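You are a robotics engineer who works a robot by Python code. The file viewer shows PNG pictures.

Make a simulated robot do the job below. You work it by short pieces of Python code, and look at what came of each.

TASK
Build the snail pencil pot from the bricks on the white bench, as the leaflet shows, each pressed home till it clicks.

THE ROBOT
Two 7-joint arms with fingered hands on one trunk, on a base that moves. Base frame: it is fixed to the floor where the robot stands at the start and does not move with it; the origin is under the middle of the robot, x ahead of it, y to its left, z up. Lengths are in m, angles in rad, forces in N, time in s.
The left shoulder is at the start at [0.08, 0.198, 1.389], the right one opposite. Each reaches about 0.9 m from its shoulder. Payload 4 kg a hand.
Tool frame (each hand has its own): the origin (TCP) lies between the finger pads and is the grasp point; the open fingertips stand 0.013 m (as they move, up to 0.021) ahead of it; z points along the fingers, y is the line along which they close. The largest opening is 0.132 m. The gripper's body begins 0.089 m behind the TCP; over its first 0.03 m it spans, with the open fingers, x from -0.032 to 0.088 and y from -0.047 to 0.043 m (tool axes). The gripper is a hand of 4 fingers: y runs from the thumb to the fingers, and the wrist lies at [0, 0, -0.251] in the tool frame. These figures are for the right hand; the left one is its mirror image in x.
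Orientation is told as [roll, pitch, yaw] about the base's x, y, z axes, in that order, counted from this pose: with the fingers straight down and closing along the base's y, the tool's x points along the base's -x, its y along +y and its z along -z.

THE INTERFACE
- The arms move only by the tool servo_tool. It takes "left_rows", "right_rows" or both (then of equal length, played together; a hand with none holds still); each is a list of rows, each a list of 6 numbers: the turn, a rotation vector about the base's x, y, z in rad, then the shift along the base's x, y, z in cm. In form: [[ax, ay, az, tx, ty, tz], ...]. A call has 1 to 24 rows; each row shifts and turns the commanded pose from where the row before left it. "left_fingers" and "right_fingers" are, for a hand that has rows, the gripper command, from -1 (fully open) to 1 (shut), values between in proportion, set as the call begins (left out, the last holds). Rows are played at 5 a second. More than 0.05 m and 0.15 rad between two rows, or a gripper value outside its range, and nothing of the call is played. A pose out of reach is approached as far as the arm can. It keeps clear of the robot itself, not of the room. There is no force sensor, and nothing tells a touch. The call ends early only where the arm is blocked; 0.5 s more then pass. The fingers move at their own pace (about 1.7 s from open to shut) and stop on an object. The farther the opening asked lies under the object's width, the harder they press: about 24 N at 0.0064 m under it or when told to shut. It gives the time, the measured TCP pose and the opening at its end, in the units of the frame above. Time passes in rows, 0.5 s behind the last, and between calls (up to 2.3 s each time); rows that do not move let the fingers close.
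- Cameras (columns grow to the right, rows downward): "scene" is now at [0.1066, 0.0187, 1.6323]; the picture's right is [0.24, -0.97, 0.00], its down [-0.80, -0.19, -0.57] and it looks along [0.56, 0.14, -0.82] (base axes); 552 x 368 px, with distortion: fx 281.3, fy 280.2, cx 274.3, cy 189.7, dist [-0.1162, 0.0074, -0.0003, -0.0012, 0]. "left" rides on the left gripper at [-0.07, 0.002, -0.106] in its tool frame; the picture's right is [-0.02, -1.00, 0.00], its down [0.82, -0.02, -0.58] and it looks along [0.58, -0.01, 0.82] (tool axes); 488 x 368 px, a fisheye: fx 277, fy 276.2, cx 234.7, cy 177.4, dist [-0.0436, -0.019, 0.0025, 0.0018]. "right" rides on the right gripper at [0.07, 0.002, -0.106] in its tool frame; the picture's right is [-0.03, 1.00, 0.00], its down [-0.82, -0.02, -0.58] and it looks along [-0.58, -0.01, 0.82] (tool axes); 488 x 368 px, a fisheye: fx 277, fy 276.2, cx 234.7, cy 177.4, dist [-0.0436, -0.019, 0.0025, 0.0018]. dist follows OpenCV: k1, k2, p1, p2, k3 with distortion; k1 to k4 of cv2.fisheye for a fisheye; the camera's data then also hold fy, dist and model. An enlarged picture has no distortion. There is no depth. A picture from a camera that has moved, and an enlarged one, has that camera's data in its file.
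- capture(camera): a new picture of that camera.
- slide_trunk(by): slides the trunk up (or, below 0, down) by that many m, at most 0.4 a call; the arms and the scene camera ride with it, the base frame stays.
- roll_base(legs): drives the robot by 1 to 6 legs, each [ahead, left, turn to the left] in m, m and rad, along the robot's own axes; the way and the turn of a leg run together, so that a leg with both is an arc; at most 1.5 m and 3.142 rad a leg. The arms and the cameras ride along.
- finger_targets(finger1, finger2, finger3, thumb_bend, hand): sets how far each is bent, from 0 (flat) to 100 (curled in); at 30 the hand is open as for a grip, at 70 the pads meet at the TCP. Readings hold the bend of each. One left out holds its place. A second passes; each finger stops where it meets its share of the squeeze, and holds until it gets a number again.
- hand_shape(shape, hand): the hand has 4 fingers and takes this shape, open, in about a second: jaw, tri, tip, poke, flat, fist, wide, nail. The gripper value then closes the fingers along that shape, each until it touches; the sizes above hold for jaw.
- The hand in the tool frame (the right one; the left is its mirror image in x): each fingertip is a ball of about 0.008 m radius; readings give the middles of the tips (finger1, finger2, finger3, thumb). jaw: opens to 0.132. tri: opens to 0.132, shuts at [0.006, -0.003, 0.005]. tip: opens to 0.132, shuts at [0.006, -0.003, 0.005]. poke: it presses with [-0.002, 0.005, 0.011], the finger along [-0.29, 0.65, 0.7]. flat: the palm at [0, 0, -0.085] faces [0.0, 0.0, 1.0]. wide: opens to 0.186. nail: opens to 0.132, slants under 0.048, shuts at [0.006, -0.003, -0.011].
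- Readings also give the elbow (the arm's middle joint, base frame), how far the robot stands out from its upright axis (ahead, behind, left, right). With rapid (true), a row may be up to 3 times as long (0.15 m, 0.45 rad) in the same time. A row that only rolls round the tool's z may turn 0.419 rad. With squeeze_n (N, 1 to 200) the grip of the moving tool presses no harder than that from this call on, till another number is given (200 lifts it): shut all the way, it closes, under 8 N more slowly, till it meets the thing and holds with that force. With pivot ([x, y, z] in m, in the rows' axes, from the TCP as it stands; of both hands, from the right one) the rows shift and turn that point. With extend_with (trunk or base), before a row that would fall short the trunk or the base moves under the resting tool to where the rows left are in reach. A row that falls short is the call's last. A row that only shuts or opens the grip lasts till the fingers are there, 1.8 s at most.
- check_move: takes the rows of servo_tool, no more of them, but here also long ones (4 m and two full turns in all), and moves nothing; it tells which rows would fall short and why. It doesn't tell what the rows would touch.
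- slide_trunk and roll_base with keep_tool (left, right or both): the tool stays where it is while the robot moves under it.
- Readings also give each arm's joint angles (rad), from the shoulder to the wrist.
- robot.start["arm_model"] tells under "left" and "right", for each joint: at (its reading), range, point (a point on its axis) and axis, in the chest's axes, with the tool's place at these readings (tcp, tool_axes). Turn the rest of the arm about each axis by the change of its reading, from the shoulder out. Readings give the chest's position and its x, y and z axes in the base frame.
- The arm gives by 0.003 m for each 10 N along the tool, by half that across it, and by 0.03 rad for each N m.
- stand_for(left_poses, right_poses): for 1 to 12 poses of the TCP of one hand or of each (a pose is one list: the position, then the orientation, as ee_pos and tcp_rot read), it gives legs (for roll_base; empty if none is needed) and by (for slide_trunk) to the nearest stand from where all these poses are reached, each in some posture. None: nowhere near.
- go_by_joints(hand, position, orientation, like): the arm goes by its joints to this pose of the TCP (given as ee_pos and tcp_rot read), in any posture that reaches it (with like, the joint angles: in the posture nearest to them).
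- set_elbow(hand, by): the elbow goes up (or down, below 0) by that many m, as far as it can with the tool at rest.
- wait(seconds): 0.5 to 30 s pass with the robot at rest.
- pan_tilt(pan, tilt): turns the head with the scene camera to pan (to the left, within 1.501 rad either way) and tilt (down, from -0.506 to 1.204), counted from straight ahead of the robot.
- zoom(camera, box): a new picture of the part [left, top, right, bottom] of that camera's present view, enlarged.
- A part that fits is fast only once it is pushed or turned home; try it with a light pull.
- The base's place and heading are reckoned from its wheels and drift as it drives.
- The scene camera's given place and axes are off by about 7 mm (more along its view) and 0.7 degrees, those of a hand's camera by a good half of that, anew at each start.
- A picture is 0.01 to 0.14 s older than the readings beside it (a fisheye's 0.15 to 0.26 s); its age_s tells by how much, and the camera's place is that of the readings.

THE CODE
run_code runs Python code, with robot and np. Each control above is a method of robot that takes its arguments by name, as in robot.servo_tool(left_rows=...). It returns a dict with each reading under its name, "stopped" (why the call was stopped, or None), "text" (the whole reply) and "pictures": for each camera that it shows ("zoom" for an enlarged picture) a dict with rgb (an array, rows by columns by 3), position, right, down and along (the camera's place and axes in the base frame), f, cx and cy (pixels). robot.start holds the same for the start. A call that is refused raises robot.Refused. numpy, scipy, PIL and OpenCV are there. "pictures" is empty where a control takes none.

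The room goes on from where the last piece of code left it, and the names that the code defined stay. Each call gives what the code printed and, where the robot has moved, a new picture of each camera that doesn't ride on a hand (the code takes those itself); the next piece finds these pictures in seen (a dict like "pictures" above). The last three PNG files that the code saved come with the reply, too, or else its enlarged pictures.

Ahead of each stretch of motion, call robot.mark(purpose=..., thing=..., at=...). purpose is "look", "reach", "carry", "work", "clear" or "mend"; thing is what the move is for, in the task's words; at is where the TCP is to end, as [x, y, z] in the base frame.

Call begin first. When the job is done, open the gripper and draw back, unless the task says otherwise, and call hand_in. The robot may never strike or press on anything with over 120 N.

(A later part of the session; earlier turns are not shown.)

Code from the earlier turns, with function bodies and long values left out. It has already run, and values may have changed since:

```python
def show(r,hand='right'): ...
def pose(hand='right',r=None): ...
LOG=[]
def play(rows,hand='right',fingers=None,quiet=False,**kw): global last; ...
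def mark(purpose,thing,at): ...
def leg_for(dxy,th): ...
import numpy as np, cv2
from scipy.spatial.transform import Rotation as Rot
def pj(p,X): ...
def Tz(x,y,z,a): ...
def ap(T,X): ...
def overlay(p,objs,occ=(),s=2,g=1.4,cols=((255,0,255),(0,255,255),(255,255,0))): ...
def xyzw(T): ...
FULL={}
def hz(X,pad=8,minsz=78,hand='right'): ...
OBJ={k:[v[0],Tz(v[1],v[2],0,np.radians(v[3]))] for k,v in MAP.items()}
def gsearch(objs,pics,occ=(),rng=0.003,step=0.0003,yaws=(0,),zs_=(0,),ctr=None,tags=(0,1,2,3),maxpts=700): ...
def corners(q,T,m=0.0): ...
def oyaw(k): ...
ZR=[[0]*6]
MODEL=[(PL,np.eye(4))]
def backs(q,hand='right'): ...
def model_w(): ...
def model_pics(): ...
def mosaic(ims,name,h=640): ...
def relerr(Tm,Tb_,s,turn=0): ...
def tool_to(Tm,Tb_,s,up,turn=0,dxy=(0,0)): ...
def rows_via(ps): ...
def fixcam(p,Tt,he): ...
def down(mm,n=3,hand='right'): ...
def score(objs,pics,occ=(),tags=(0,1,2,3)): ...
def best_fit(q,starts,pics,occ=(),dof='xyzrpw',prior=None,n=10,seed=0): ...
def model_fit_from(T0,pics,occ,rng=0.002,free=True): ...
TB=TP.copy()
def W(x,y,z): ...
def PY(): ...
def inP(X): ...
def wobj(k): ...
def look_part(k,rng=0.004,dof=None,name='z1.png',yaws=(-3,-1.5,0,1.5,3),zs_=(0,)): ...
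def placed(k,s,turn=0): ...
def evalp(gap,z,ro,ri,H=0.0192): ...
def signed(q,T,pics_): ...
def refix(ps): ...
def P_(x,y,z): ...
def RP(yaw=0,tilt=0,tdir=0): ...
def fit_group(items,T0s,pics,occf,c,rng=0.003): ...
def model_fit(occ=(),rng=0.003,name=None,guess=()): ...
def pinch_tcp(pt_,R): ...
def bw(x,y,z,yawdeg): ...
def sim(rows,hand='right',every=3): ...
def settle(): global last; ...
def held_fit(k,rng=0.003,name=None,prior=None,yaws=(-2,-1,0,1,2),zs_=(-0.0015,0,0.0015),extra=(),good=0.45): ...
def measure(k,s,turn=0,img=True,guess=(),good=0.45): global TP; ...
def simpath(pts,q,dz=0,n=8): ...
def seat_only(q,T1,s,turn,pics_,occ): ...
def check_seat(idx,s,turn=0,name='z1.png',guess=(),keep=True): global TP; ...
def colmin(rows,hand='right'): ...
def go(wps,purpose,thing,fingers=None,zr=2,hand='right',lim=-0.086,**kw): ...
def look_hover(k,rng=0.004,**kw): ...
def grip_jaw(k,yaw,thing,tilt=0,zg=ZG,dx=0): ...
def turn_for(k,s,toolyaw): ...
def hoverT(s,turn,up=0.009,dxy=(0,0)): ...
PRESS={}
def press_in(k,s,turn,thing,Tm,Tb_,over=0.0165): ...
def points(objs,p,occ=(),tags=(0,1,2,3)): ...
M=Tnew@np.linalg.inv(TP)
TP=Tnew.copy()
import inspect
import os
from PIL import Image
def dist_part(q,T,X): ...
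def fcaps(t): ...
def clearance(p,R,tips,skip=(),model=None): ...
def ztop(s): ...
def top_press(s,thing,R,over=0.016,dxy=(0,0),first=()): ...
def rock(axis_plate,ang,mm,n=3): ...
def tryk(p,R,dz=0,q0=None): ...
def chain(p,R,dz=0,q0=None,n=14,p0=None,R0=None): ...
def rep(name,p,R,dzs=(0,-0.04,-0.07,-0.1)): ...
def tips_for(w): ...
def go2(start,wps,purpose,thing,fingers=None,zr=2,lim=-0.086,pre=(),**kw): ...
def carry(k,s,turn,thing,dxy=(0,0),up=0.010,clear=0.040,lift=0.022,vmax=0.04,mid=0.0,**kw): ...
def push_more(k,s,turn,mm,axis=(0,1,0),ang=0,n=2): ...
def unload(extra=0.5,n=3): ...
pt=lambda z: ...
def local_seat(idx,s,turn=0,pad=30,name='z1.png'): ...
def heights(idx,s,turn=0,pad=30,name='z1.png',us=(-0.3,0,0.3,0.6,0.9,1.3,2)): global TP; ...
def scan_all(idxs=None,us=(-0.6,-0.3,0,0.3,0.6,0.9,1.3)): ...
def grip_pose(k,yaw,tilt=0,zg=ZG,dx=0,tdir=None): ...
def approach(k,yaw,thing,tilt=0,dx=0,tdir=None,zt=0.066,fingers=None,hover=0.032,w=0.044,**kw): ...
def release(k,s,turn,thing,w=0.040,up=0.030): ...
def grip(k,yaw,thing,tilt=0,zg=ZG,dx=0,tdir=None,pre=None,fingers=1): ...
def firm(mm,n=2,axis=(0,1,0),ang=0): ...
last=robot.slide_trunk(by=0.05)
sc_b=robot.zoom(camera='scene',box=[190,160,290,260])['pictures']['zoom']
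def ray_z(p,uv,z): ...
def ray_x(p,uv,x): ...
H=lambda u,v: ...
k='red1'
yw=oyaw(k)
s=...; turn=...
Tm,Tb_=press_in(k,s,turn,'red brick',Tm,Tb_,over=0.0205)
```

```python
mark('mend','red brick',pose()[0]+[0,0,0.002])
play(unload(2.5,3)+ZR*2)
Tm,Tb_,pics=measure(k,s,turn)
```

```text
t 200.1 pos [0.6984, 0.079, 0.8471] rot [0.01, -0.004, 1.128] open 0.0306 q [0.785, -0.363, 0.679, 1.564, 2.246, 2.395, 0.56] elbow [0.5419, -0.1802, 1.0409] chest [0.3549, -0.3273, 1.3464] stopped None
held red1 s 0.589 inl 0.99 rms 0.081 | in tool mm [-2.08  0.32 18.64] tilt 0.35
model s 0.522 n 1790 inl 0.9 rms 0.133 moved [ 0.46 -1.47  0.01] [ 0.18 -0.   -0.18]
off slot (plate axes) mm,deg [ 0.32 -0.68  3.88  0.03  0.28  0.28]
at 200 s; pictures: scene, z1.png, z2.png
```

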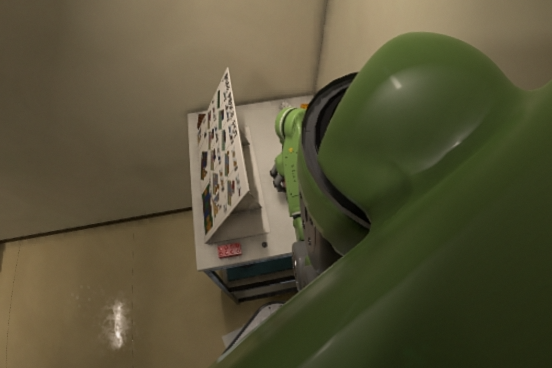

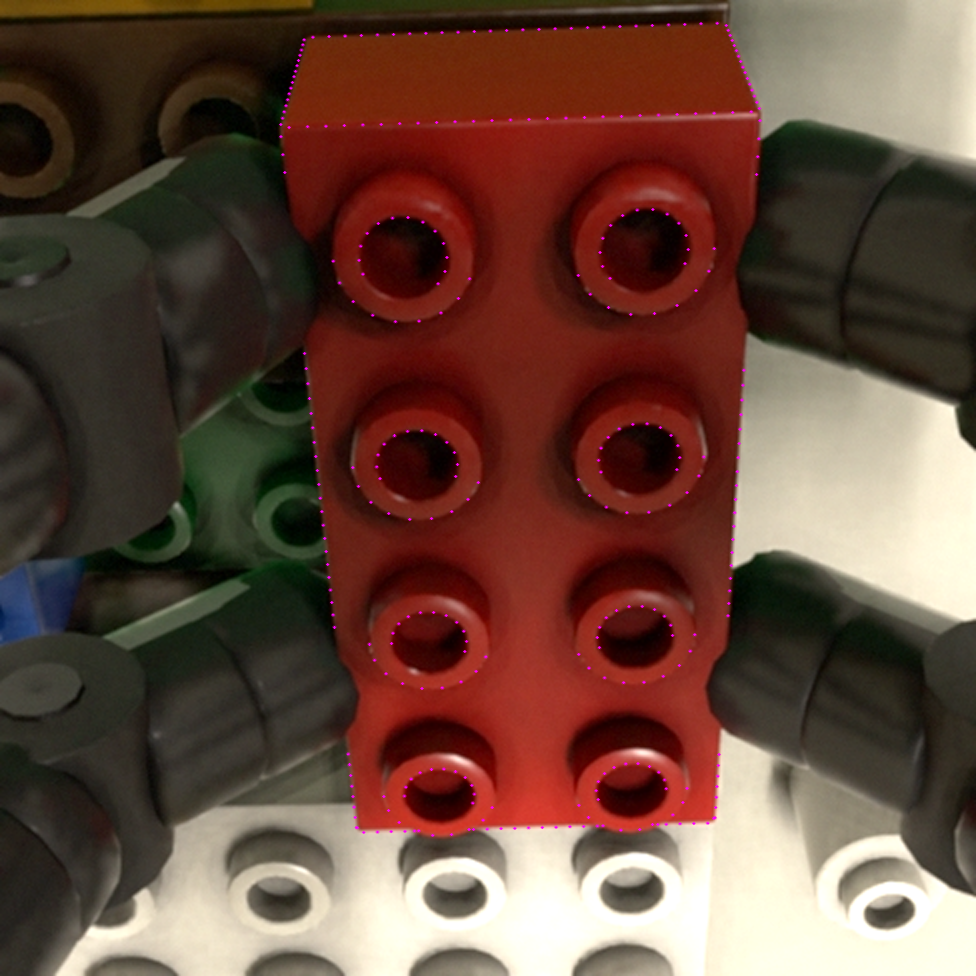

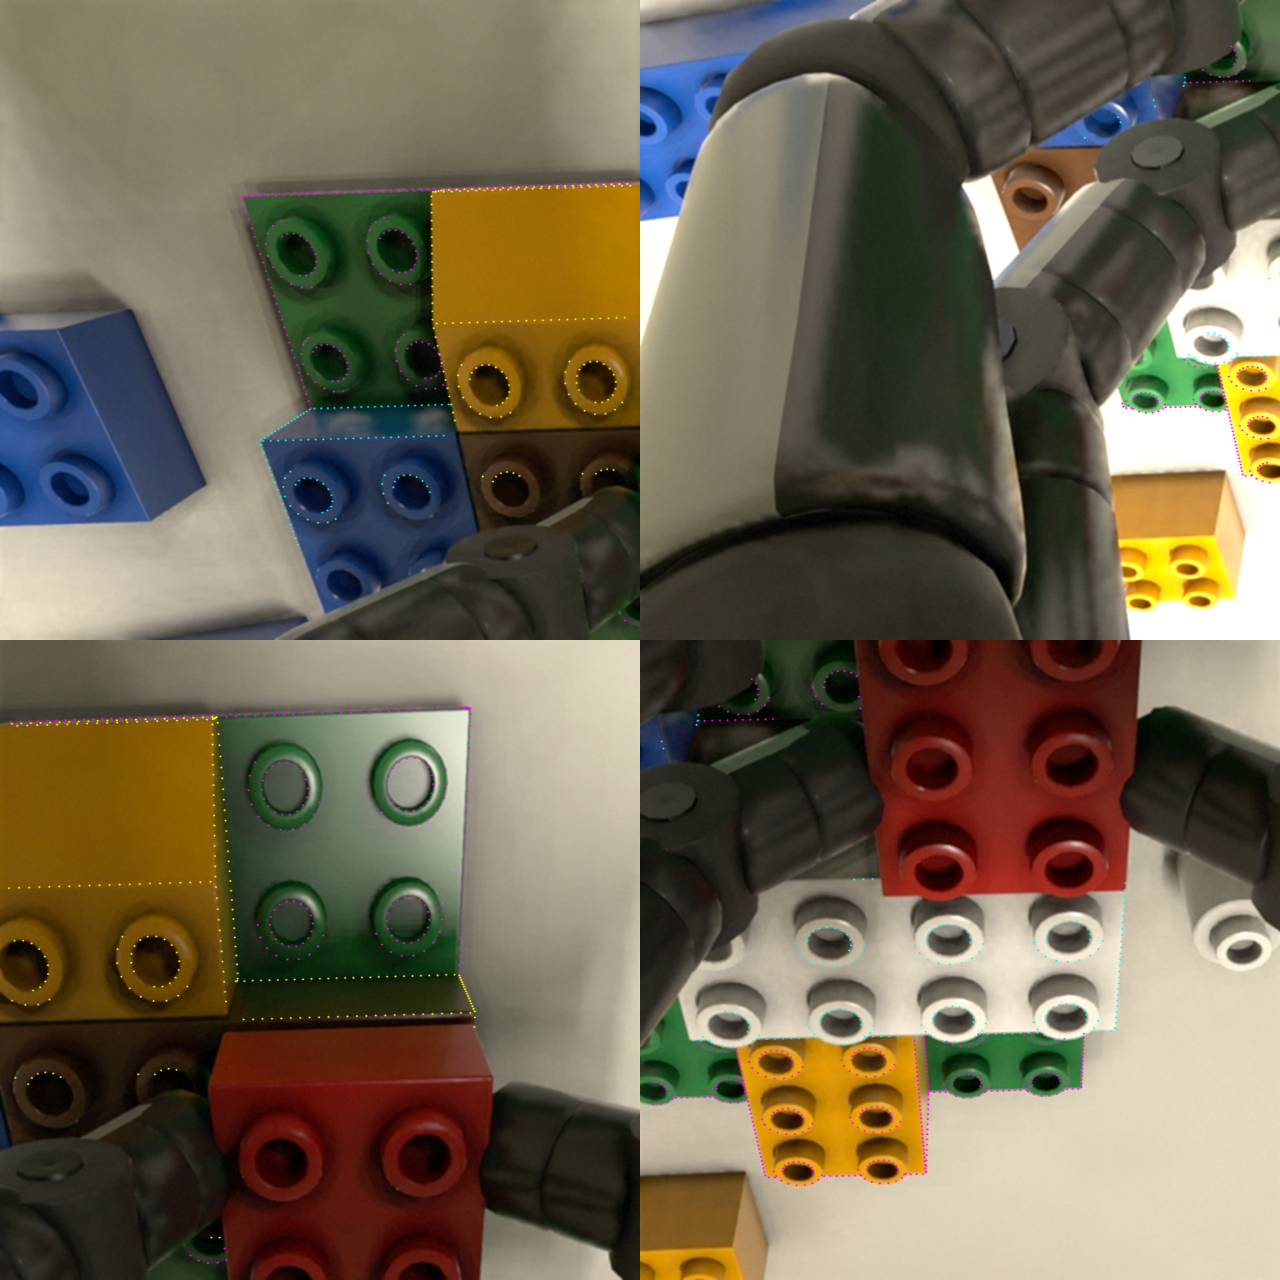

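```python
def align(k,s,turn,Tm,Tb_,up=0.0055,tol=0.3,n=3,img=False,first_mid=True):
    for i in range(n):
        e=relerr(Tm,Tb_,s,turn)
        if np.hypot(e[0],e[1])<tol and abs(e[5])<0.45 and e[2]<7.2 and (i>0 or e[2]>4.2): break
        tgt=tool_to(Tm,Tb_,s,up,turn); ps=[tgt]
        if e[2]>8: ps=[tool_to(Tm,Tb_,s,(e[2]/1000+up)/2+0.001,turn),tgt]
        play(rows_via(ps)+ZR*2,quiet=True); Tm,Tb_,pics=measure(k,s,turn,img=img)
    return Tm,Tb_
Tm,Tb_=align(k,s,turn,Tm,Tb_,n=2)
```

```text
held red1 s 0.577 inl 1.0 rms 0.085 | in tool mm [-2.11  0.28 18.9 ] tilt 0.29
model s 0.512 n 1751 inl 0.89 rms 0.128 moved [-1.07  2.77  1.4 ] [0.14 0.35 0.24]
off slot (plate axes) mm,deg [-0.02 -1.15  4.27 -0.32 -0.12 -0.16]
held red1 s 0.595 inl 0.99 rms 0.08 | in tool mm [-2.11  0.27 18.79] tilt 0.19
model s 0.517 n 1782 inl 0.88 rms 0.131 moved [ 1.15 -1.89  0.5 ] [ 0.55 -0.09 -0.13]
off slot (plate axes) mm,deg [ 0.21  1.14  5.59 -0.36  0.06 -0.  ]
at 202 s; pictures: scene, 665_zoom.png, 666_zoom.png, 667_zoom.png
```

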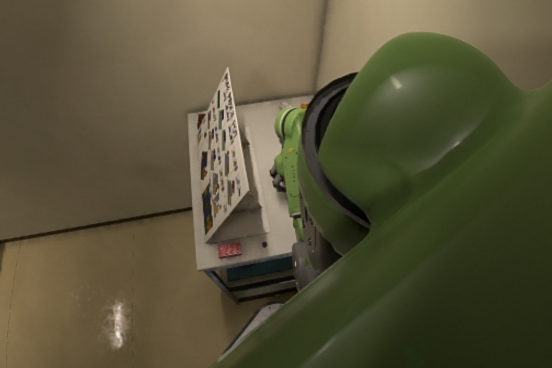

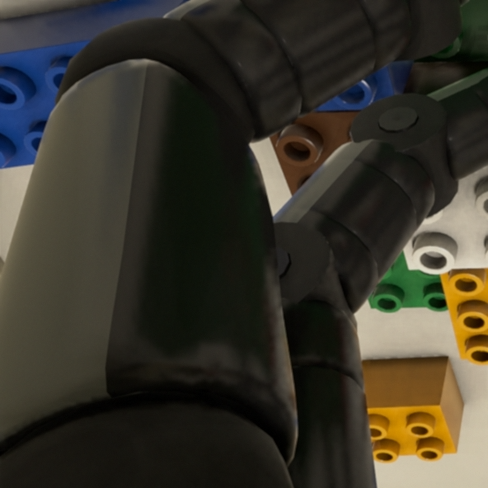

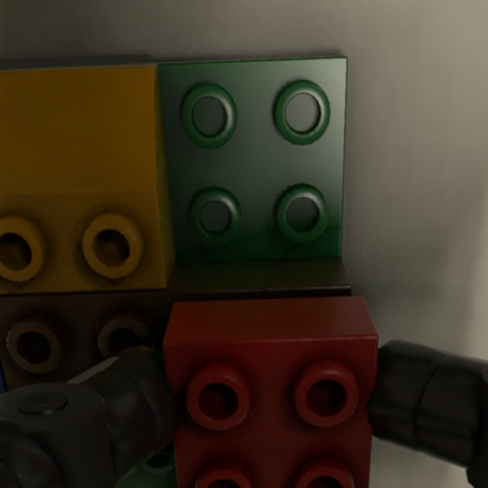

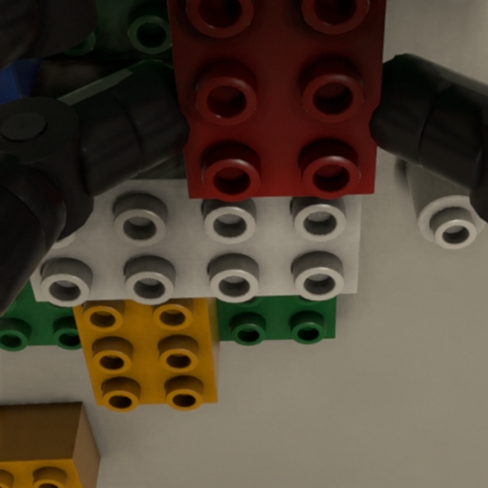

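```python
print([(l[1][0],l[3]['right_ee_pos'],l[3]['right_joint angles']) for l in LOG[-3:]])
Tm,Tb_=align(k,s,turn,Tm,Tb_,n=1)
show(last)
```

```text
[([0, 0, 0, 0, 0, np.float64(0.7796006701214774)], [0.6984, 0.079, 0.8471], [0.785, -0.363, 0.679, 1.564, 2.246, 2.395, 0.56]), ([0.00416, -0.00259, -0.00495, -0.0807, -0.0077, 0.1613], [0.6957, 0.0787, 0.8493], [0.782, -0.367, 0.677, 1.569, 2.246, 2.393, 0.571]), ([0.00043, 0.00597, 0.0027, -0.091, 0.0494, 0.1231], [0.6961, 0.0798, 0.8496], [0.784, -0.367, 0.679, 1.573, 2.251, 2.396, 0.569])]
held red1 s 0.593 inl 1.0 rms 0.082 | in tool mm [-2.09  0.24 18.93] tilt 0.29
model s 0.520 n 1788 inl 0.9 rms 0.133 moved [-0.36 -1.9   0.76] [ 0.25 -0.02  0.  ]
off slot (plate axes) mm,deg [-0.06 -0.36  5.73  0.03  0.08  0.01]
t 202.5 pos [0.6988, 0.0779, 0.85] rot [0.016, -0.009, 1.125] open 0.0305 q [0.789, -0.368, 0.681, 1.571, 2.25, 2.398, 0.56] elbow [0.5445, -0.1793, 1.043] chest [0.3547, -0.3276, 1.3467] stopped None
at 203 s; pictures: scene, 673_zoom.png, 674_zoom.png, 675_zoom.png
```

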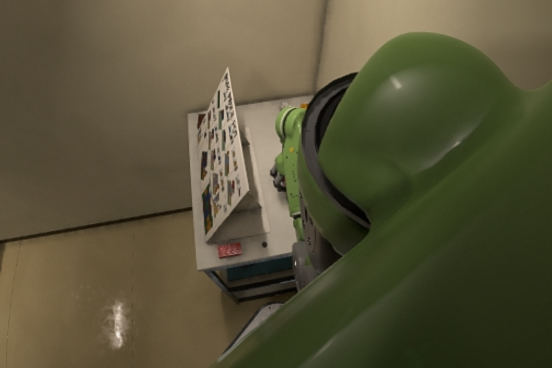

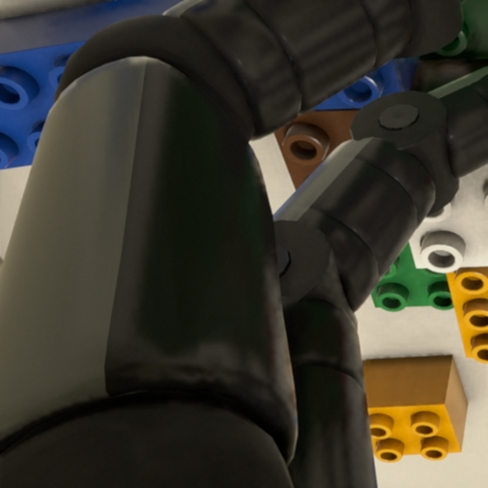

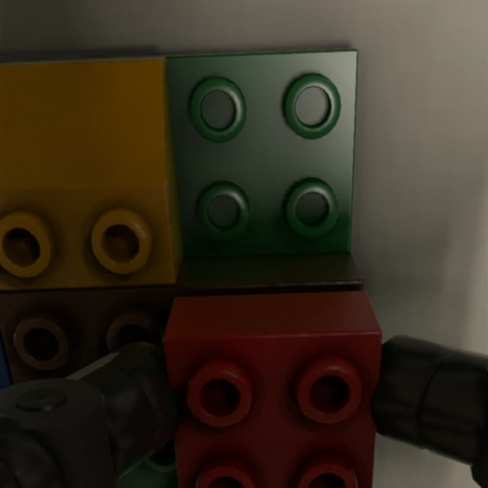

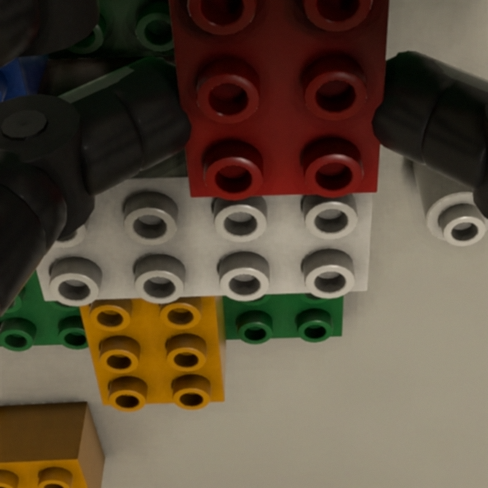

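```python
def press_straight(k,s,turn,thing,Tm,Tb_,over=0.019,gain=0.8,meas=True):
    e=relerr(Tm,Tb_,s,turn); u0=e[2]/1000; d=-gain*(Tm[:3,:3]@np.array([e[0],e[1],0]))/10
    us=[u0,max(0.0045,min(u0,(u0+0.0045)/2)),0.0035,0.0022]+list(np.linspace(0.0022,-over,6)[1:]); dz=np.diff(us)*100
    n=Tm[:3,2]*0+np.array([0,0,1.]); rows=[[0,0,0,*map(float,((d if i==0 else 0)+n*z).round(4))] for i,z in enumerate(dz)]
    z0=pose()[0][2]; mark('work',thing,pose()[0]-[0,0,u0]); play(rows+ZR*2)
    PRESS['defl']=pose()[0][2]-(z0-u0-over); print('load about %.0f N'%(PRESS['defl']*1000/0.3),last['right_fingertips'])
    if not meas: return
    Tm,Tb_,pics=measure(k,s,turn); p=hz(corners(OBJ[k][0],Tb_),pad=10); seat_only(OBJ[k][0],Tm,s,turn,[p],[(q,Tm@T) for q,T in MODEL]); return Tm,Tb_
Tm,Tb_=press_straight(k,s,turn,'red brick',Tm,Tb_,over=0.020)
```

```text
t 204.6 pos [0.6978, 0.0792, 0.8432] rot [0.011, -0.016, 1.127] open 0.0308 q [0.789, -0.337, 0.639, 1.557, 2.285, 2.347, 0.595] elbow [0.5462, -0.179, 1.0379] chest [0.3513, -0.3328, 1.3472] stopped None
load about 63 N [[0.0182, 0.0205, 0.0041], [-0.018, 0.0215, 0.0042], [-0.0183, -0.0202, 0.0031], [0.0191, -0.0198, 0.0016]]
held red1 s 0.592 inl 1.0 rms 0.076 | in tool mm [-1.78  0.56 17.46] tilt 0.3
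model s 0.515 n 1712 inl 0.85 rms 0.126 moved [0.47 1.4  1.37] [ 0.14 -0.05  0.09]
off slot (plate axes) mm,deg [ 0.08 -0.11 -0.12 -0.44  0.01 -0.13]
  on studs: score 0.574 corner gaps mm [(-64, 16, np.float64(0.05)), (-64, 48, np.float64(-0.02)), (0, 16, np.float64(-0.07)), (0, 48, np.float64(-0.14))]
at 205 s; pictures: scene, z1.png, z2.png
```

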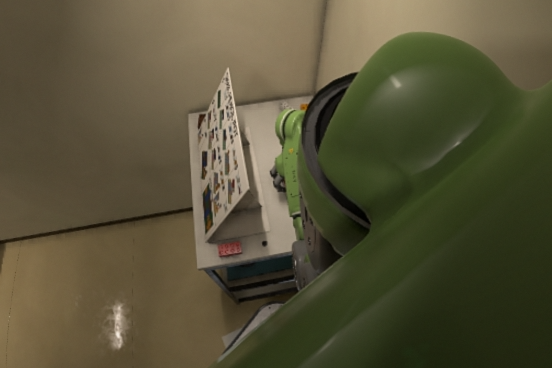

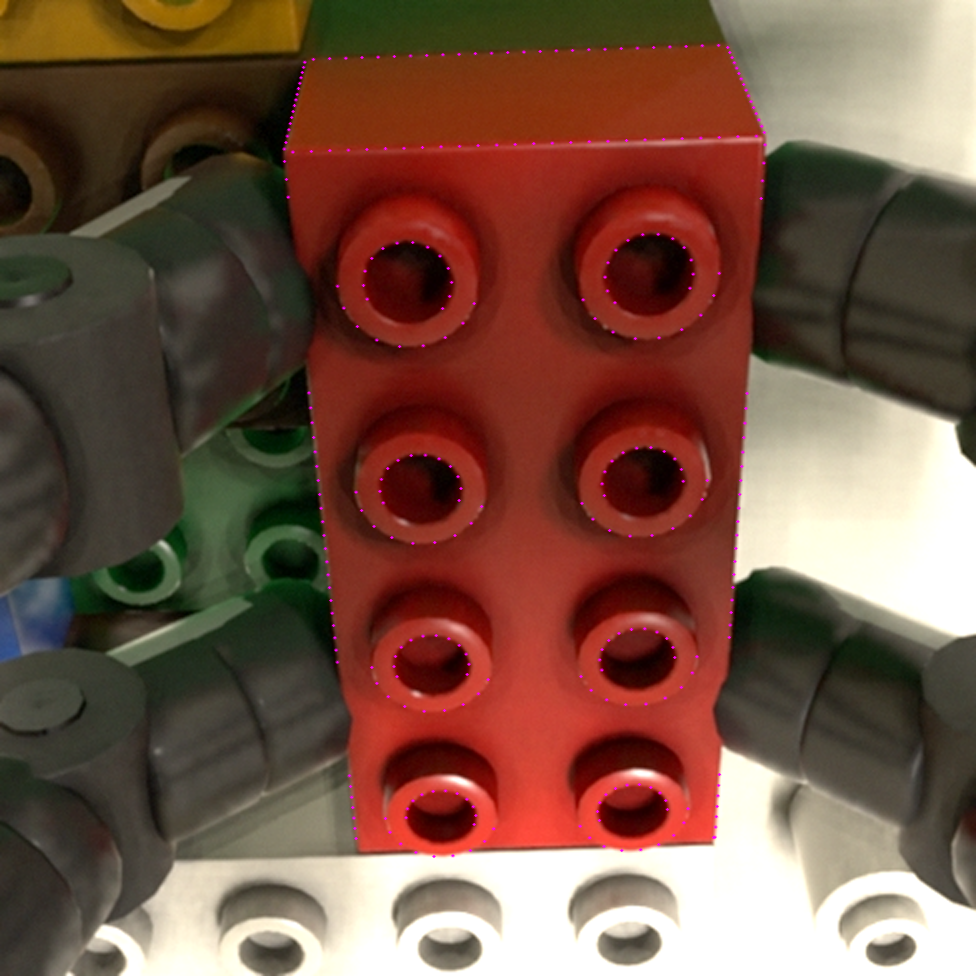

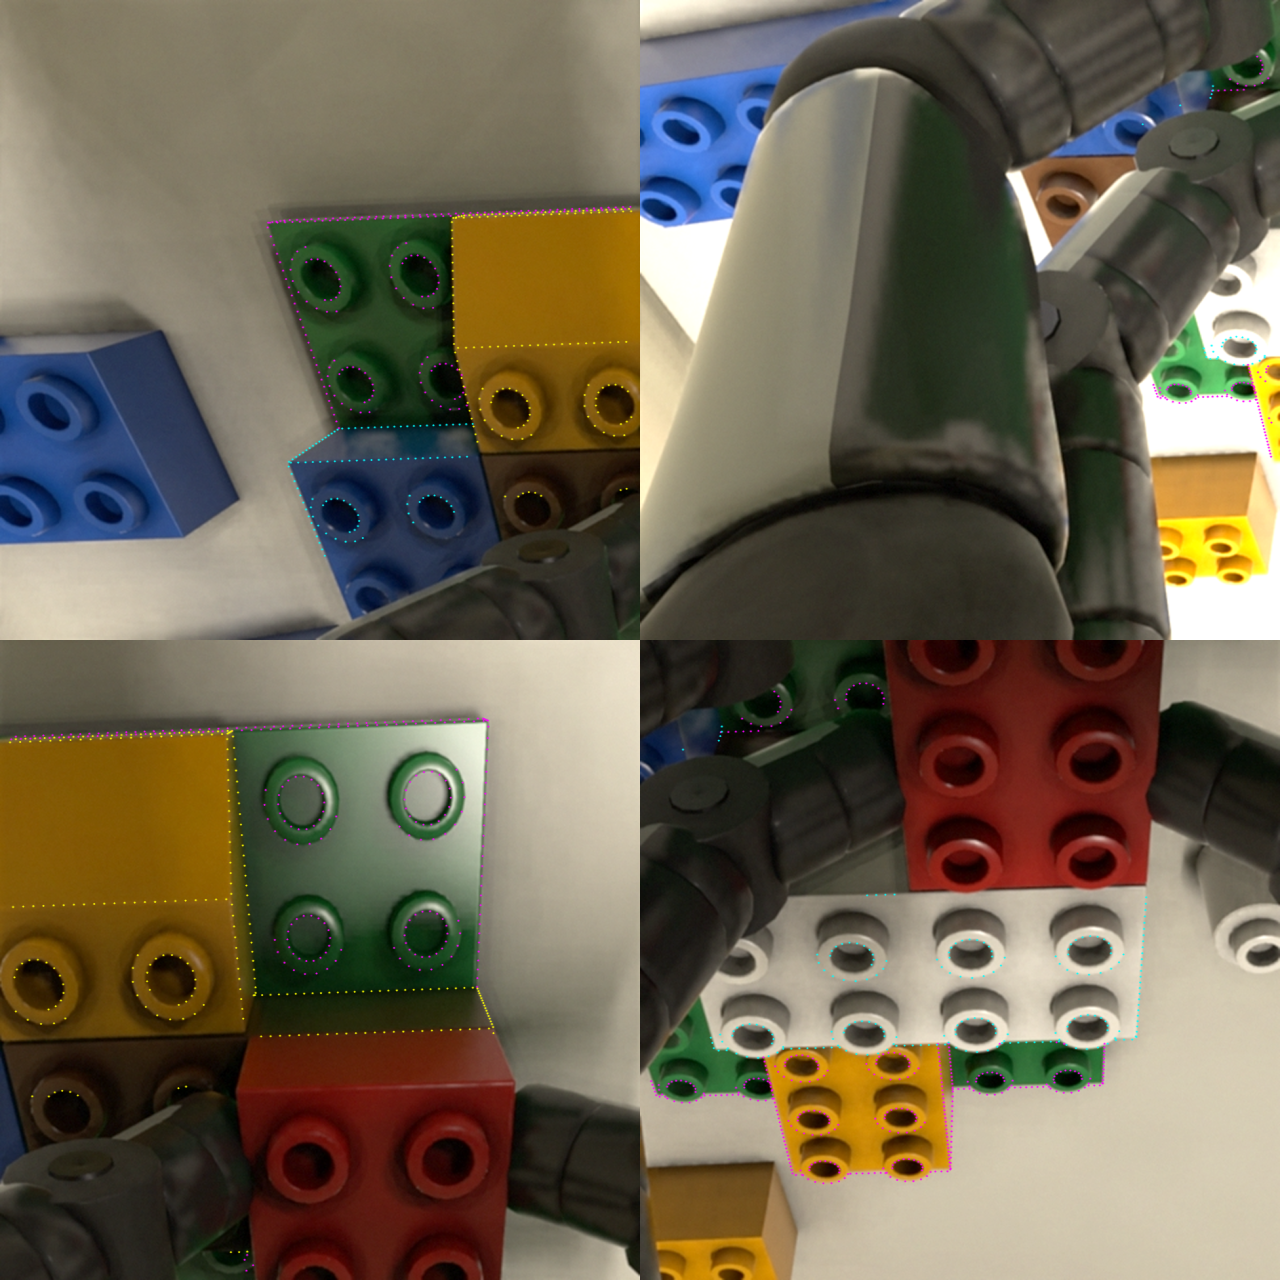

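```python
release(k,s,turn,'red brick',w=0.044,up=0.030)
T1,T,pics=check_seat(-1,s,turn)
print(robot.start['stands out'],last['stands out'],last['robot x, y, heading'],last['trunk travel left (down, up)'])
import re
print([l for l in robot.start['text'].split('\n') if 'stands' in l or 'base' in l.lower()][:6])
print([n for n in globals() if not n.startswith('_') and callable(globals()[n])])
```

```text
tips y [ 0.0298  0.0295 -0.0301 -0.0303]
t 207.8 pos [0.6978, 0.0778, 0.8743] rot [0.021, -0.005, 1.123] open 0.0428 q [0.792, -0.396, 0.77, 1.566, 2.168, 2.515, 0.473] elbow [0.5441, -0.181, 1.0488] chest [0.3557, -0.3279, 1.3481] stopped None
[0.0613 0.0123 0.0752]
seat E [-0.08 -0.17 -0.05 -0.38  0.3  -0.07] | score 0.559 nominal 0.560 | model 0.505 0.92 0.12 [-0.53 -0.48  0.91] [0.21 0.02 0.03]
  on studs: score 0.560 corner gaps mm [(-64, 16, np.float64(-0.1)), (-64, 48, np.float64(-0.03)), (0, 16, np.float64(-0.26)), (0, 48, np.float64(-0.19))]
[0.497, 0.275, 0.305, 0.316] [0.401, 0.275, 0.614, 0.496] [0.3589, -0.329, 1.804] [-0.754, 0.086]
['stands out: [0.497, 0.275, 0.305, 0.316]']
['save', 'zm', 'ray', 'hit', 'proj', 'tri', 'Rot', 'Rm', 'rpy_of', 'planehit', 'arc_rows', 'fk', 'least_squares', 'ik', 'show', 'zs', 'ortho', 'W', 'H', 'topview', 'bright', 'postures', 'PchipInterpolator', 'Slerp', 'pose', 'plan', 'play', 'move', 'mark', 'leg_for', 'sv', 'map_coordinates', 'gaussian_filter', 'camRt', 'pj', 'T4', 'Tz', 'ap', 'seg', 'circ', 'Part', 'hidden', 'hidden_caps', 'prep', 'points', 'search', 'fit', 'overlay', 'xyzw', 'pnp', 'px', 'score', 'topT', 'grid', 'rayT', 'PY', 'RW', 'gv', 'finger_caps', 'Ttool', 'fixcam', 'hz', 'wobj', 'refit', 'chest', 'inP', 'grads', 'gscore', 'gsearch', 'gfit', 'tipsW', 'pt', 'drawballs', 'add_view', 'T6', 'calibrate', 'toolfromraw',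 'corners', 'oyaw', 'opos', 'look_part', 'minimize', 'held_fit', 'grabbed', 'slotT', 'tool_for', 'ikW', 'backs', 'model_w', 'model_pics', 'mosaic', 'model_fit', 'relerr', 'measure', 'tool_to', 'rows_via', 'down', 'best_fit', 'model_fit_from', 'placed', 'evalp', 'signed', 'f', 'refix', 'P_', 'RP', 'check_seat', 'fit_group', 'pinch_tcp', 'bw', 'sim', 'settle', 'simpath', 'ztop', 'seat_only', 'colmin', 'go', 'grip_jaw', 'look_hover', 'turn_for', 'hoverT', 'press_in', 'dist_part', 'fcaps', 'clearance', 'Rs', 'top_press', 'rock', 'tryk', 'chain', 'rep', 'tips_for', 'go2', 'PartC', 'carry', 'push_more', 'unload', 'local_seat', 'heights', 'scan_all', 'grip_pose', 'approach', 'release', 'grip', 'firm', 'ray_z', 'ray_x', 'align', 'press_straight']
at 208 s; pictures: scene, z1.png
```

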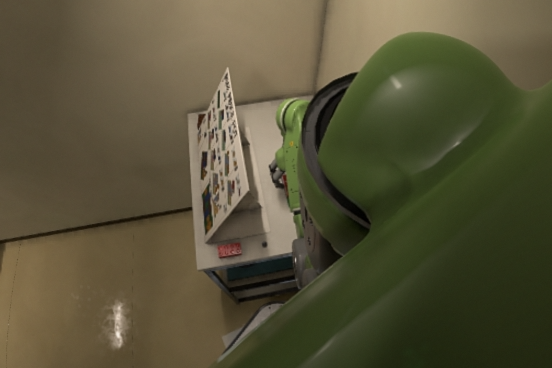

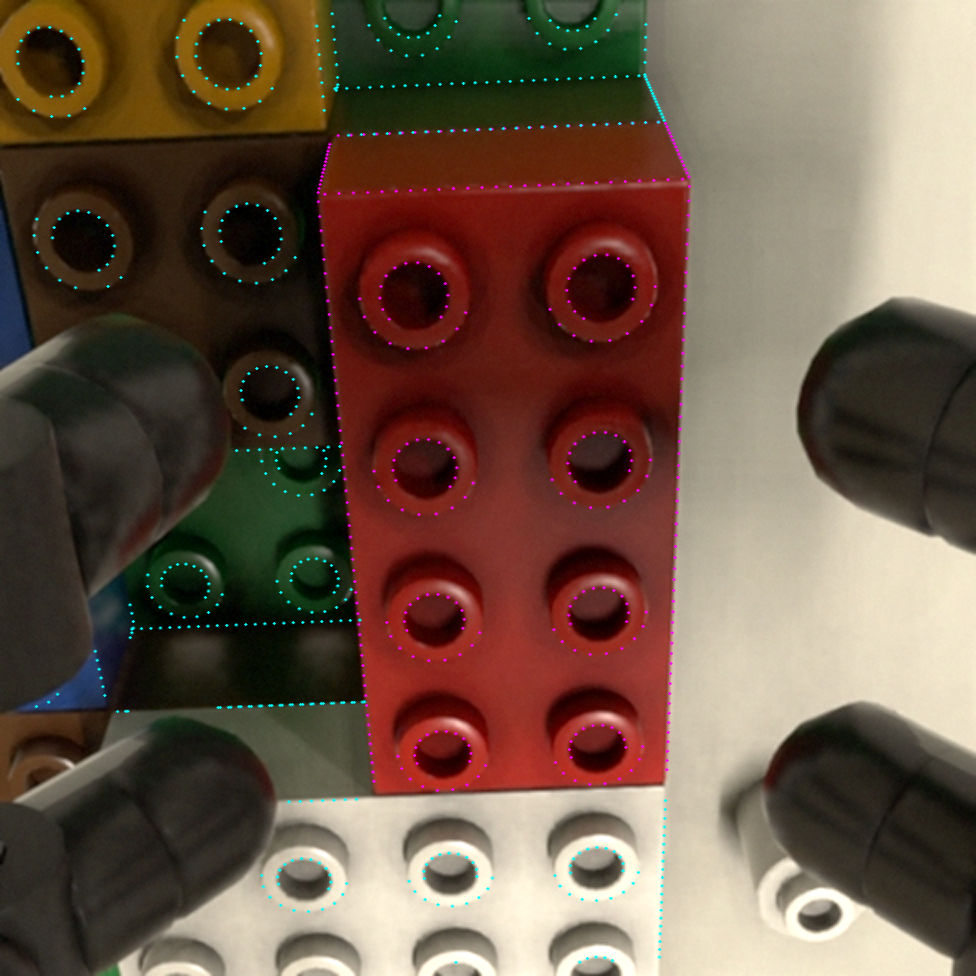

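```python
fs=sorted(os.listdir('pics')); sc_f=[f for f in fs if 'scene' in f]; print(len(fs),sc_f[:24])
ims=[Image.open('pics/'+f).convert('RGB') for f in sc_f[:12]]
M=Image.new('RGB',(552*3,368*4))
for i,im in enumerate(ims): M.paste(im,((i%3)*552,(i//3)*368))
M.save('s.png')
```

```text
1028 ['000_scene.json', '000_scene.png', '001_scene.json', '001_scene.png', '008_scene.json', '008_scene.png', '015_scene.json', '015_scene.png', '017_scene.json', '017_scene.png', '020_scene.json', '020_scene.png', '022_scene.json', '022_scene.png', '025_scene.json', '025_scene.png', '029_scene.json', '029_scene.png', '030_scene.json', '030_scene.png', '045_scene.json', '045_scene.png', '049_scene.json', '049_scene.png']
Traceback (most recent call last):
  File "code139", line 2, in <module>
    ims=[Image.open('pics/'+f).convert('RGB') for f in sc_f[:12]]
         ~~~~~~~~~~^^^^^^^^^^^
PIL.UnidentifiedImageError: cannot identify image file 'pics/000_scene.json'
at 208 s; pictures: none, as the robot has not moved
```

```python
sc_f=[f for f in fs if 'scene' in f and f.endswith('png')]
ims=[Image.open('pics/'+f).convert('RGB') for f in sc_f[:12]]
M=Image.new('RGB',(552*3,368*4))
for i,im in enumerate(ims): M.paste(im,((i%3)*552,(i//3)*368))
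M.save('s.png')
Image.fromarray(robot.capture(camera='left')['pictures']['left']['rgb']).resize((976,736)).save('l.png')
```

```text
at 208 s; pictures: s.png, l.png
```

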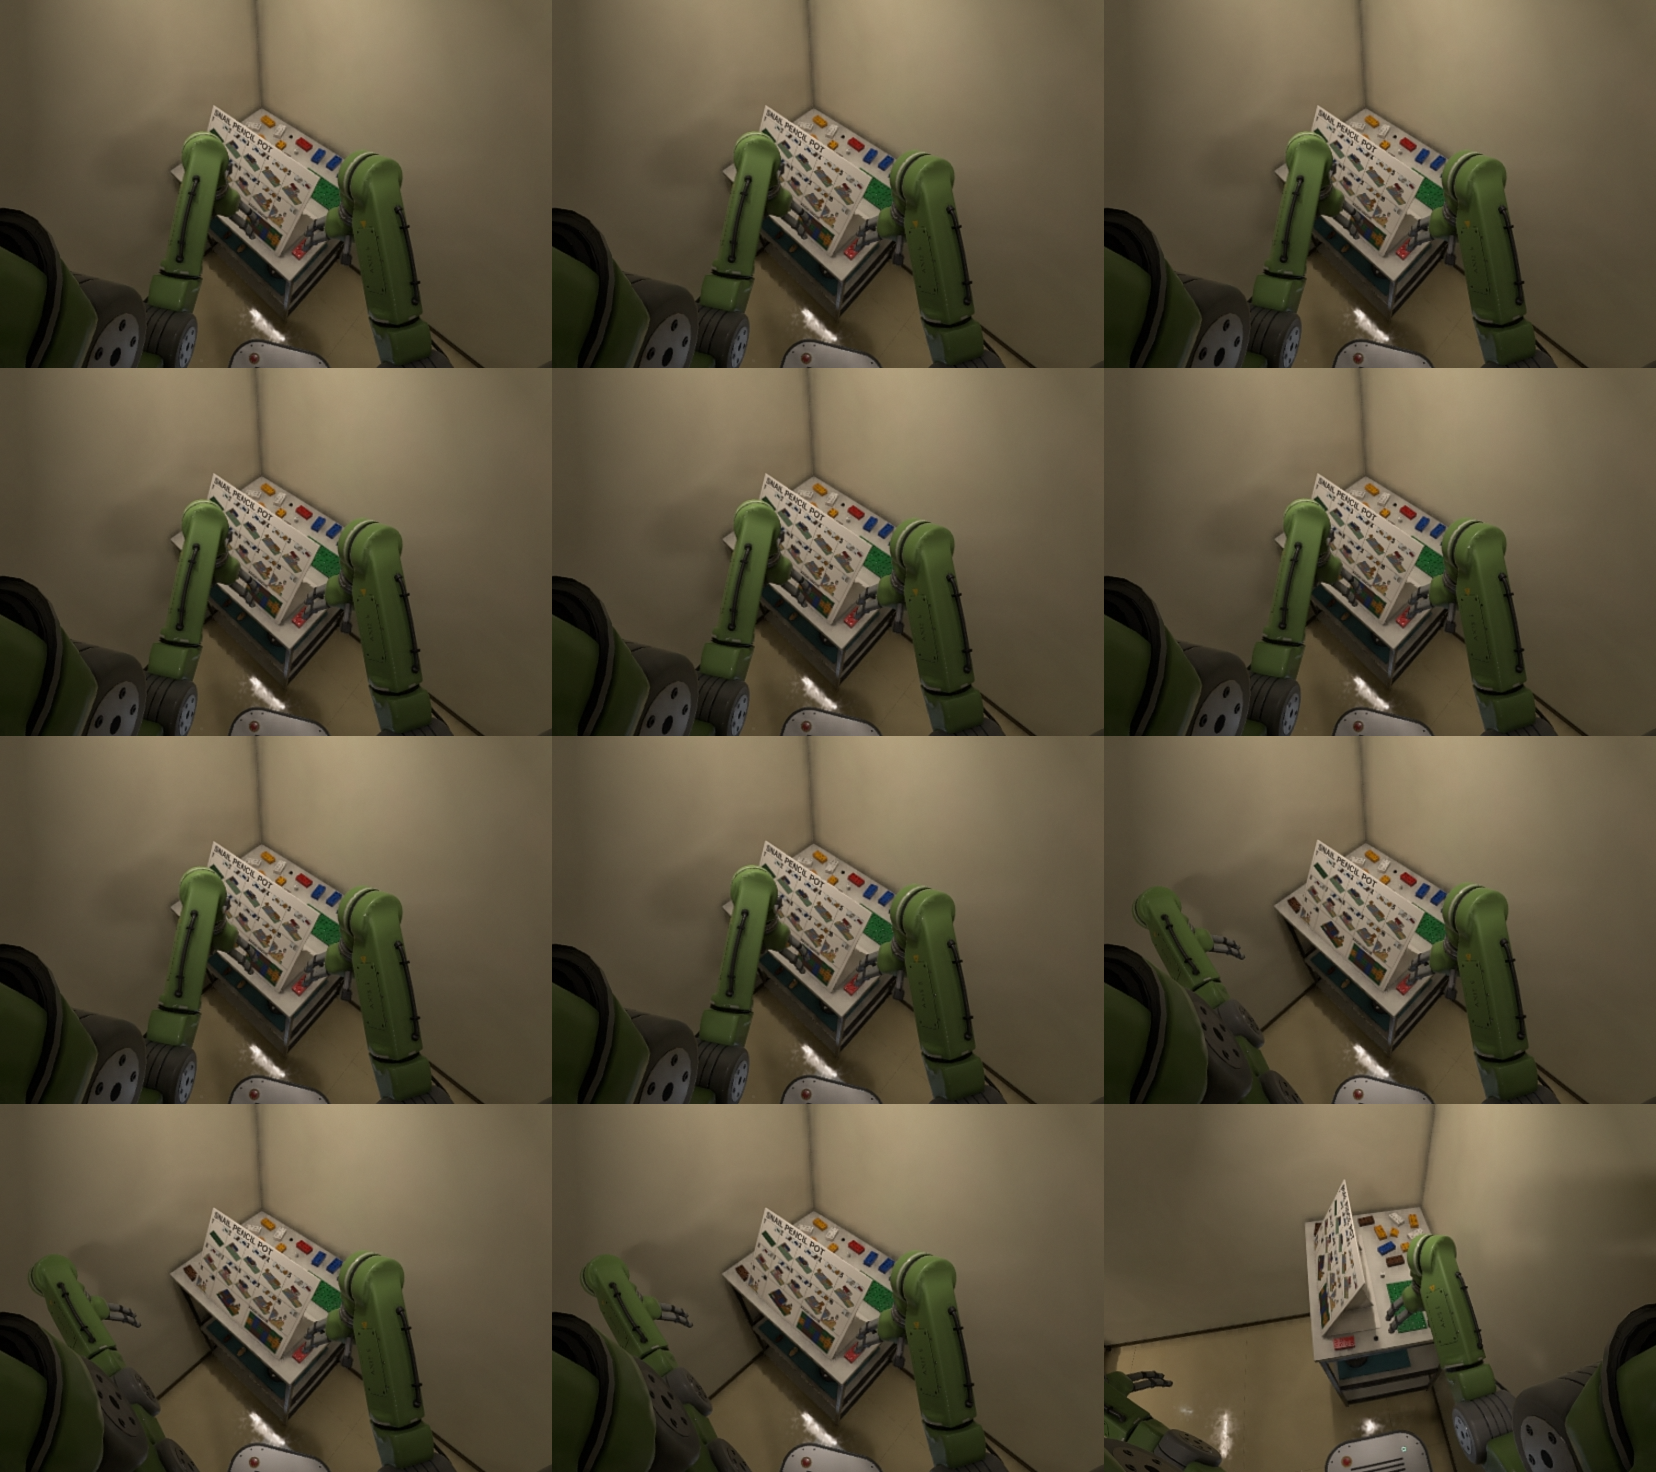

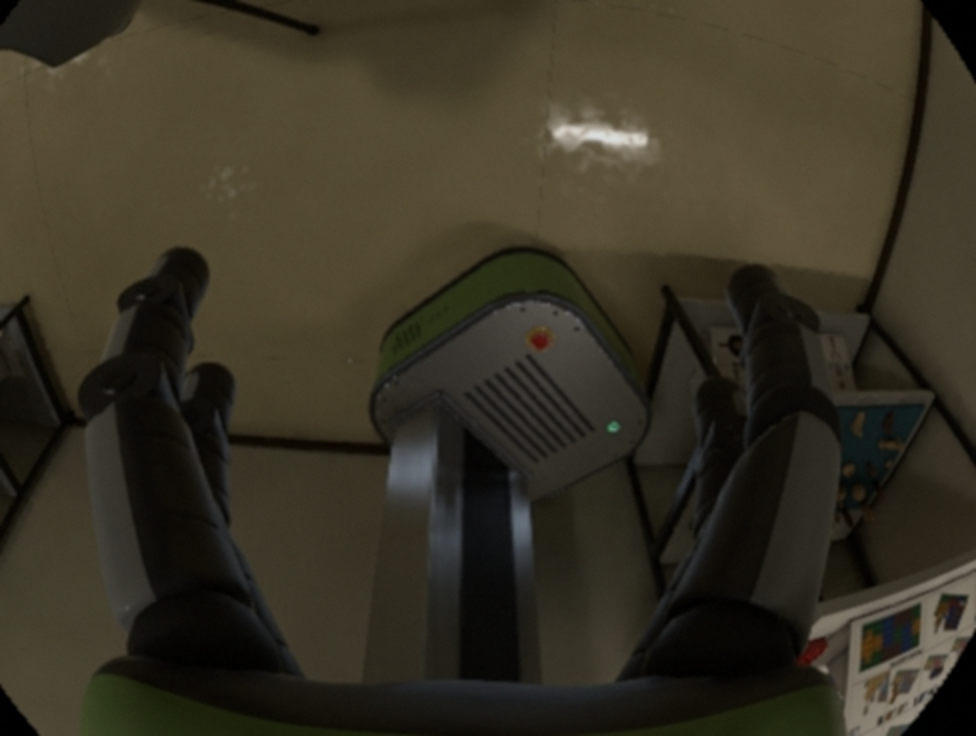

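```python
def base_TB():
    x,y,h=last['robot x, y, heading']; p=inP(np.array([x,y,0.799])); return p[0],p[1],h-PY()
def leg_TB(dx,dy,dth=0):
    h=base_TB()[2]; return leg_for(np.array([dx*np.cos(h)+dy*np.sin(h),-dx*np.sin(h)+dy*np.cos(h)]),dth)
print(base_TB()); STAND40=base_TB()
mark('reach','red brick',pose()[0]+TB[:3,:3]@np.array([-0.19,0,0]))
last=robot.roll_base(legs=[leg_TB(-0.19,0)]); show(last); print(base_TB(),inP(pose()[0]))
Image.fromarray(robot.capture(camera='right')['pictures']['right']['rgb']).resize((976,736)).save('r.png')
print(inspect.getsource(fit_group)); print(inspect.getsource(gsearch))
```

```text
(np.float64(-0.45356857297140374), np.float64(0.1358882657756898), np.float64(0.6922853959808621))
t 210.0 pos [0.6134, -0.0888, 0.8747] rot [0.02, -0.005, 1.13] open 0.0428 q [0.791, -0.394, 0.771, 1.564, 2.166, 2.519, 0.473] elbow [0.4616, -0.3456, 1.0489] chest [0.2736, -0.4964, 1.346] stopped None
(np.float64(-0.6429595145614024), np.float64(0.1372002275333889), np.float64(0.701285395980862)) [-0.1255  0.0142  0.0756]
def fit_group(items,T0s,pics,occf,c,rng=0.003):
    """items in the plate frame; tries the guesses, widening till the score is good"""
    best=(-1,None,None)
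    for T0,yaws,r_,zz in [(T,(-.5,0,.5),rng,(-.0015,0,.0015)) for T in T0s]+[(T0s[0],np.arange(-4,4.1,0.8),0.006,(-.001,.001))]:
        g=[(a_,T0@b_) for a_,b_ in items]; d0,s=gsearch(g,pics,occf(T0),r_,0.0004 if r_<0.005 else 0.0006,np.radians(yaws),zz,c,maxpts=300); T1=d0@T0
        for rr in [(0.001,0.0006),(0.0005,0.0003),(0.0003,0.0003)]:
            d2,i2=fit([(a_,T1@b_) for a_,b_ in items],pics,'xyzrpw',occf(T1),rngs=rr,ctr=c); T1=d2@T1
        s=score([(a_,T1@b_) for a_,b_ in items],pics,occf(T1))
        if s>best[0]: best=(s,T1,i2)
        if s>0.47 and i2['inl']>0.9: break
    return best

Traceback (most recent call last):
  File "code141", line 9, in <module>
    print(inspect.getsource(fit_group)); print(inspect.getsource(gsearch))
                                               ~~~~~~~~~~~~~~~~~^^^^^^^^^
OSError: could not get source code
at 210 s; pictures: scene, r.png
```

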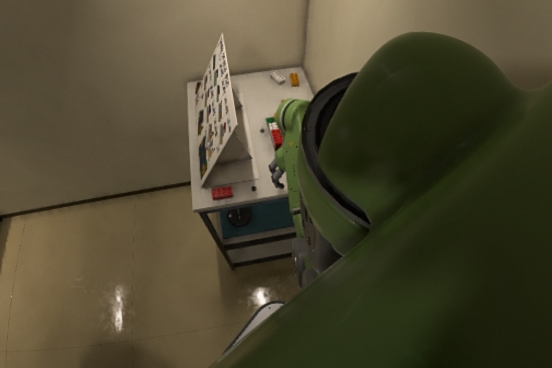

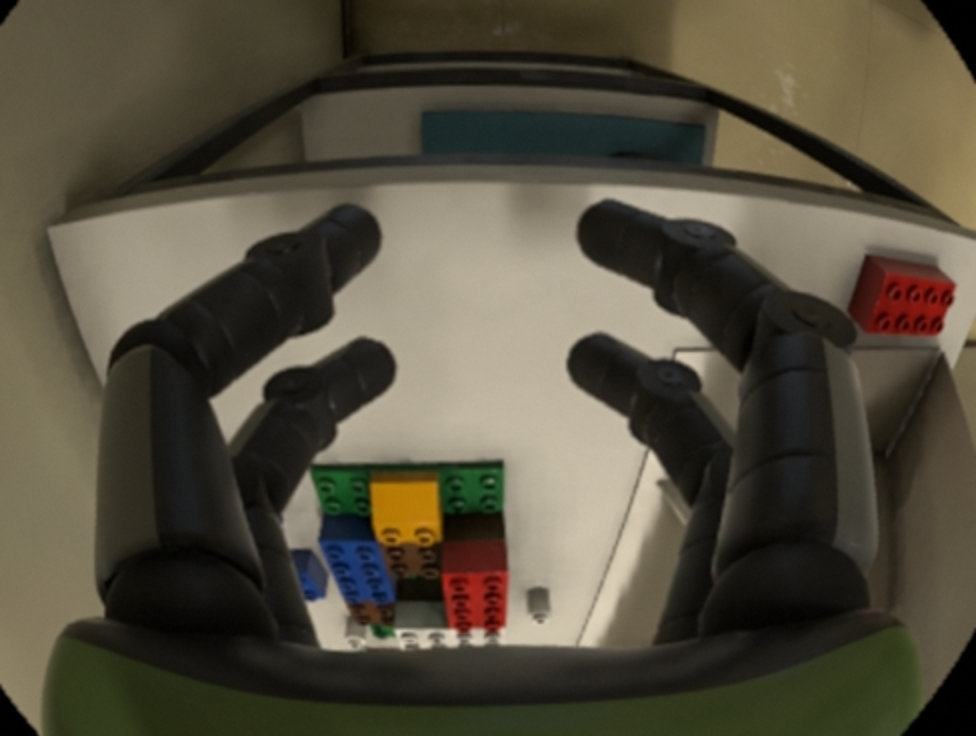

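```python
def rereg(rng=0.012,name='z2.png',useyaw=True):
    global TP,TB
    pics=model_pics(); c=TP[:3,3].copy()
    d0,s0=gsearch(model_w(),pics,[],rng,0.001,np.radians((-1.5,-.75,0,.75,1.5)),(0,),c,maxpts=300)
    sm,T1,i2=fit_group(MODEL,[d0@TP],pics,lambda T:[],c)
    Tn=Tz(*xyzw(T1)); Tn[2,3]=TP[2,3]
    print('rereg s %.3f'%sm,i2['inl'],'moved',(ap(np.linalg.inv(TP),T1[None,:3,3])[0]*1000).round(2),np.degrees(Rot.from_matrix(TP[:3,:3].T@T1[:3,:3]).as_rotvec()).round(2))
    if name: mosaic([overlay(p,[(q,T1@T) for q,T in MODEL],[],g=1.6) for p in pics],name)
    if sm>0.4: TB=Tn@np.linalg.inv(TP)@TB; TP=Tn
    return sm
rereg()
look_part('red2',rng=0.008,yaws=(-4,-2,0,2,4))
pl=hz(np.array([W(-0.063,0.10,0),W(-0.063,0.29,0),W(-0.063,0.2,0.1)]),pad=10); Image.fromarray((255*(pl['rgb']/255.)**0.7).astype(np.uint8)).save('z3.png')
print(pj(pl,np.array([W(-0.063,0.10,0.001),W(-0.063,0.292,0.001),W(-0.063,0.24,0.09)])).round(0), pl['rgb'].shape)
```

```text
rereg s 0.535 0.78 moved [ 2.89  1.81 -0.39] [0.26 0.01 0.23]
red2 s 0.56 inl 0.9 moved [ 0.92 -0.39  0.    0.    0.   -0.15] [-0.0999  0.224   0.     88.8548]
  free [-0.61  0.59 -0.78 -0.21  0.08  0.05]
[[ 21. 145.]
 [397. 138.]
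 [510. 287.]] (488, 488, 3)
at 210 s; pictures: z2.png, z1.png, z3.png
```

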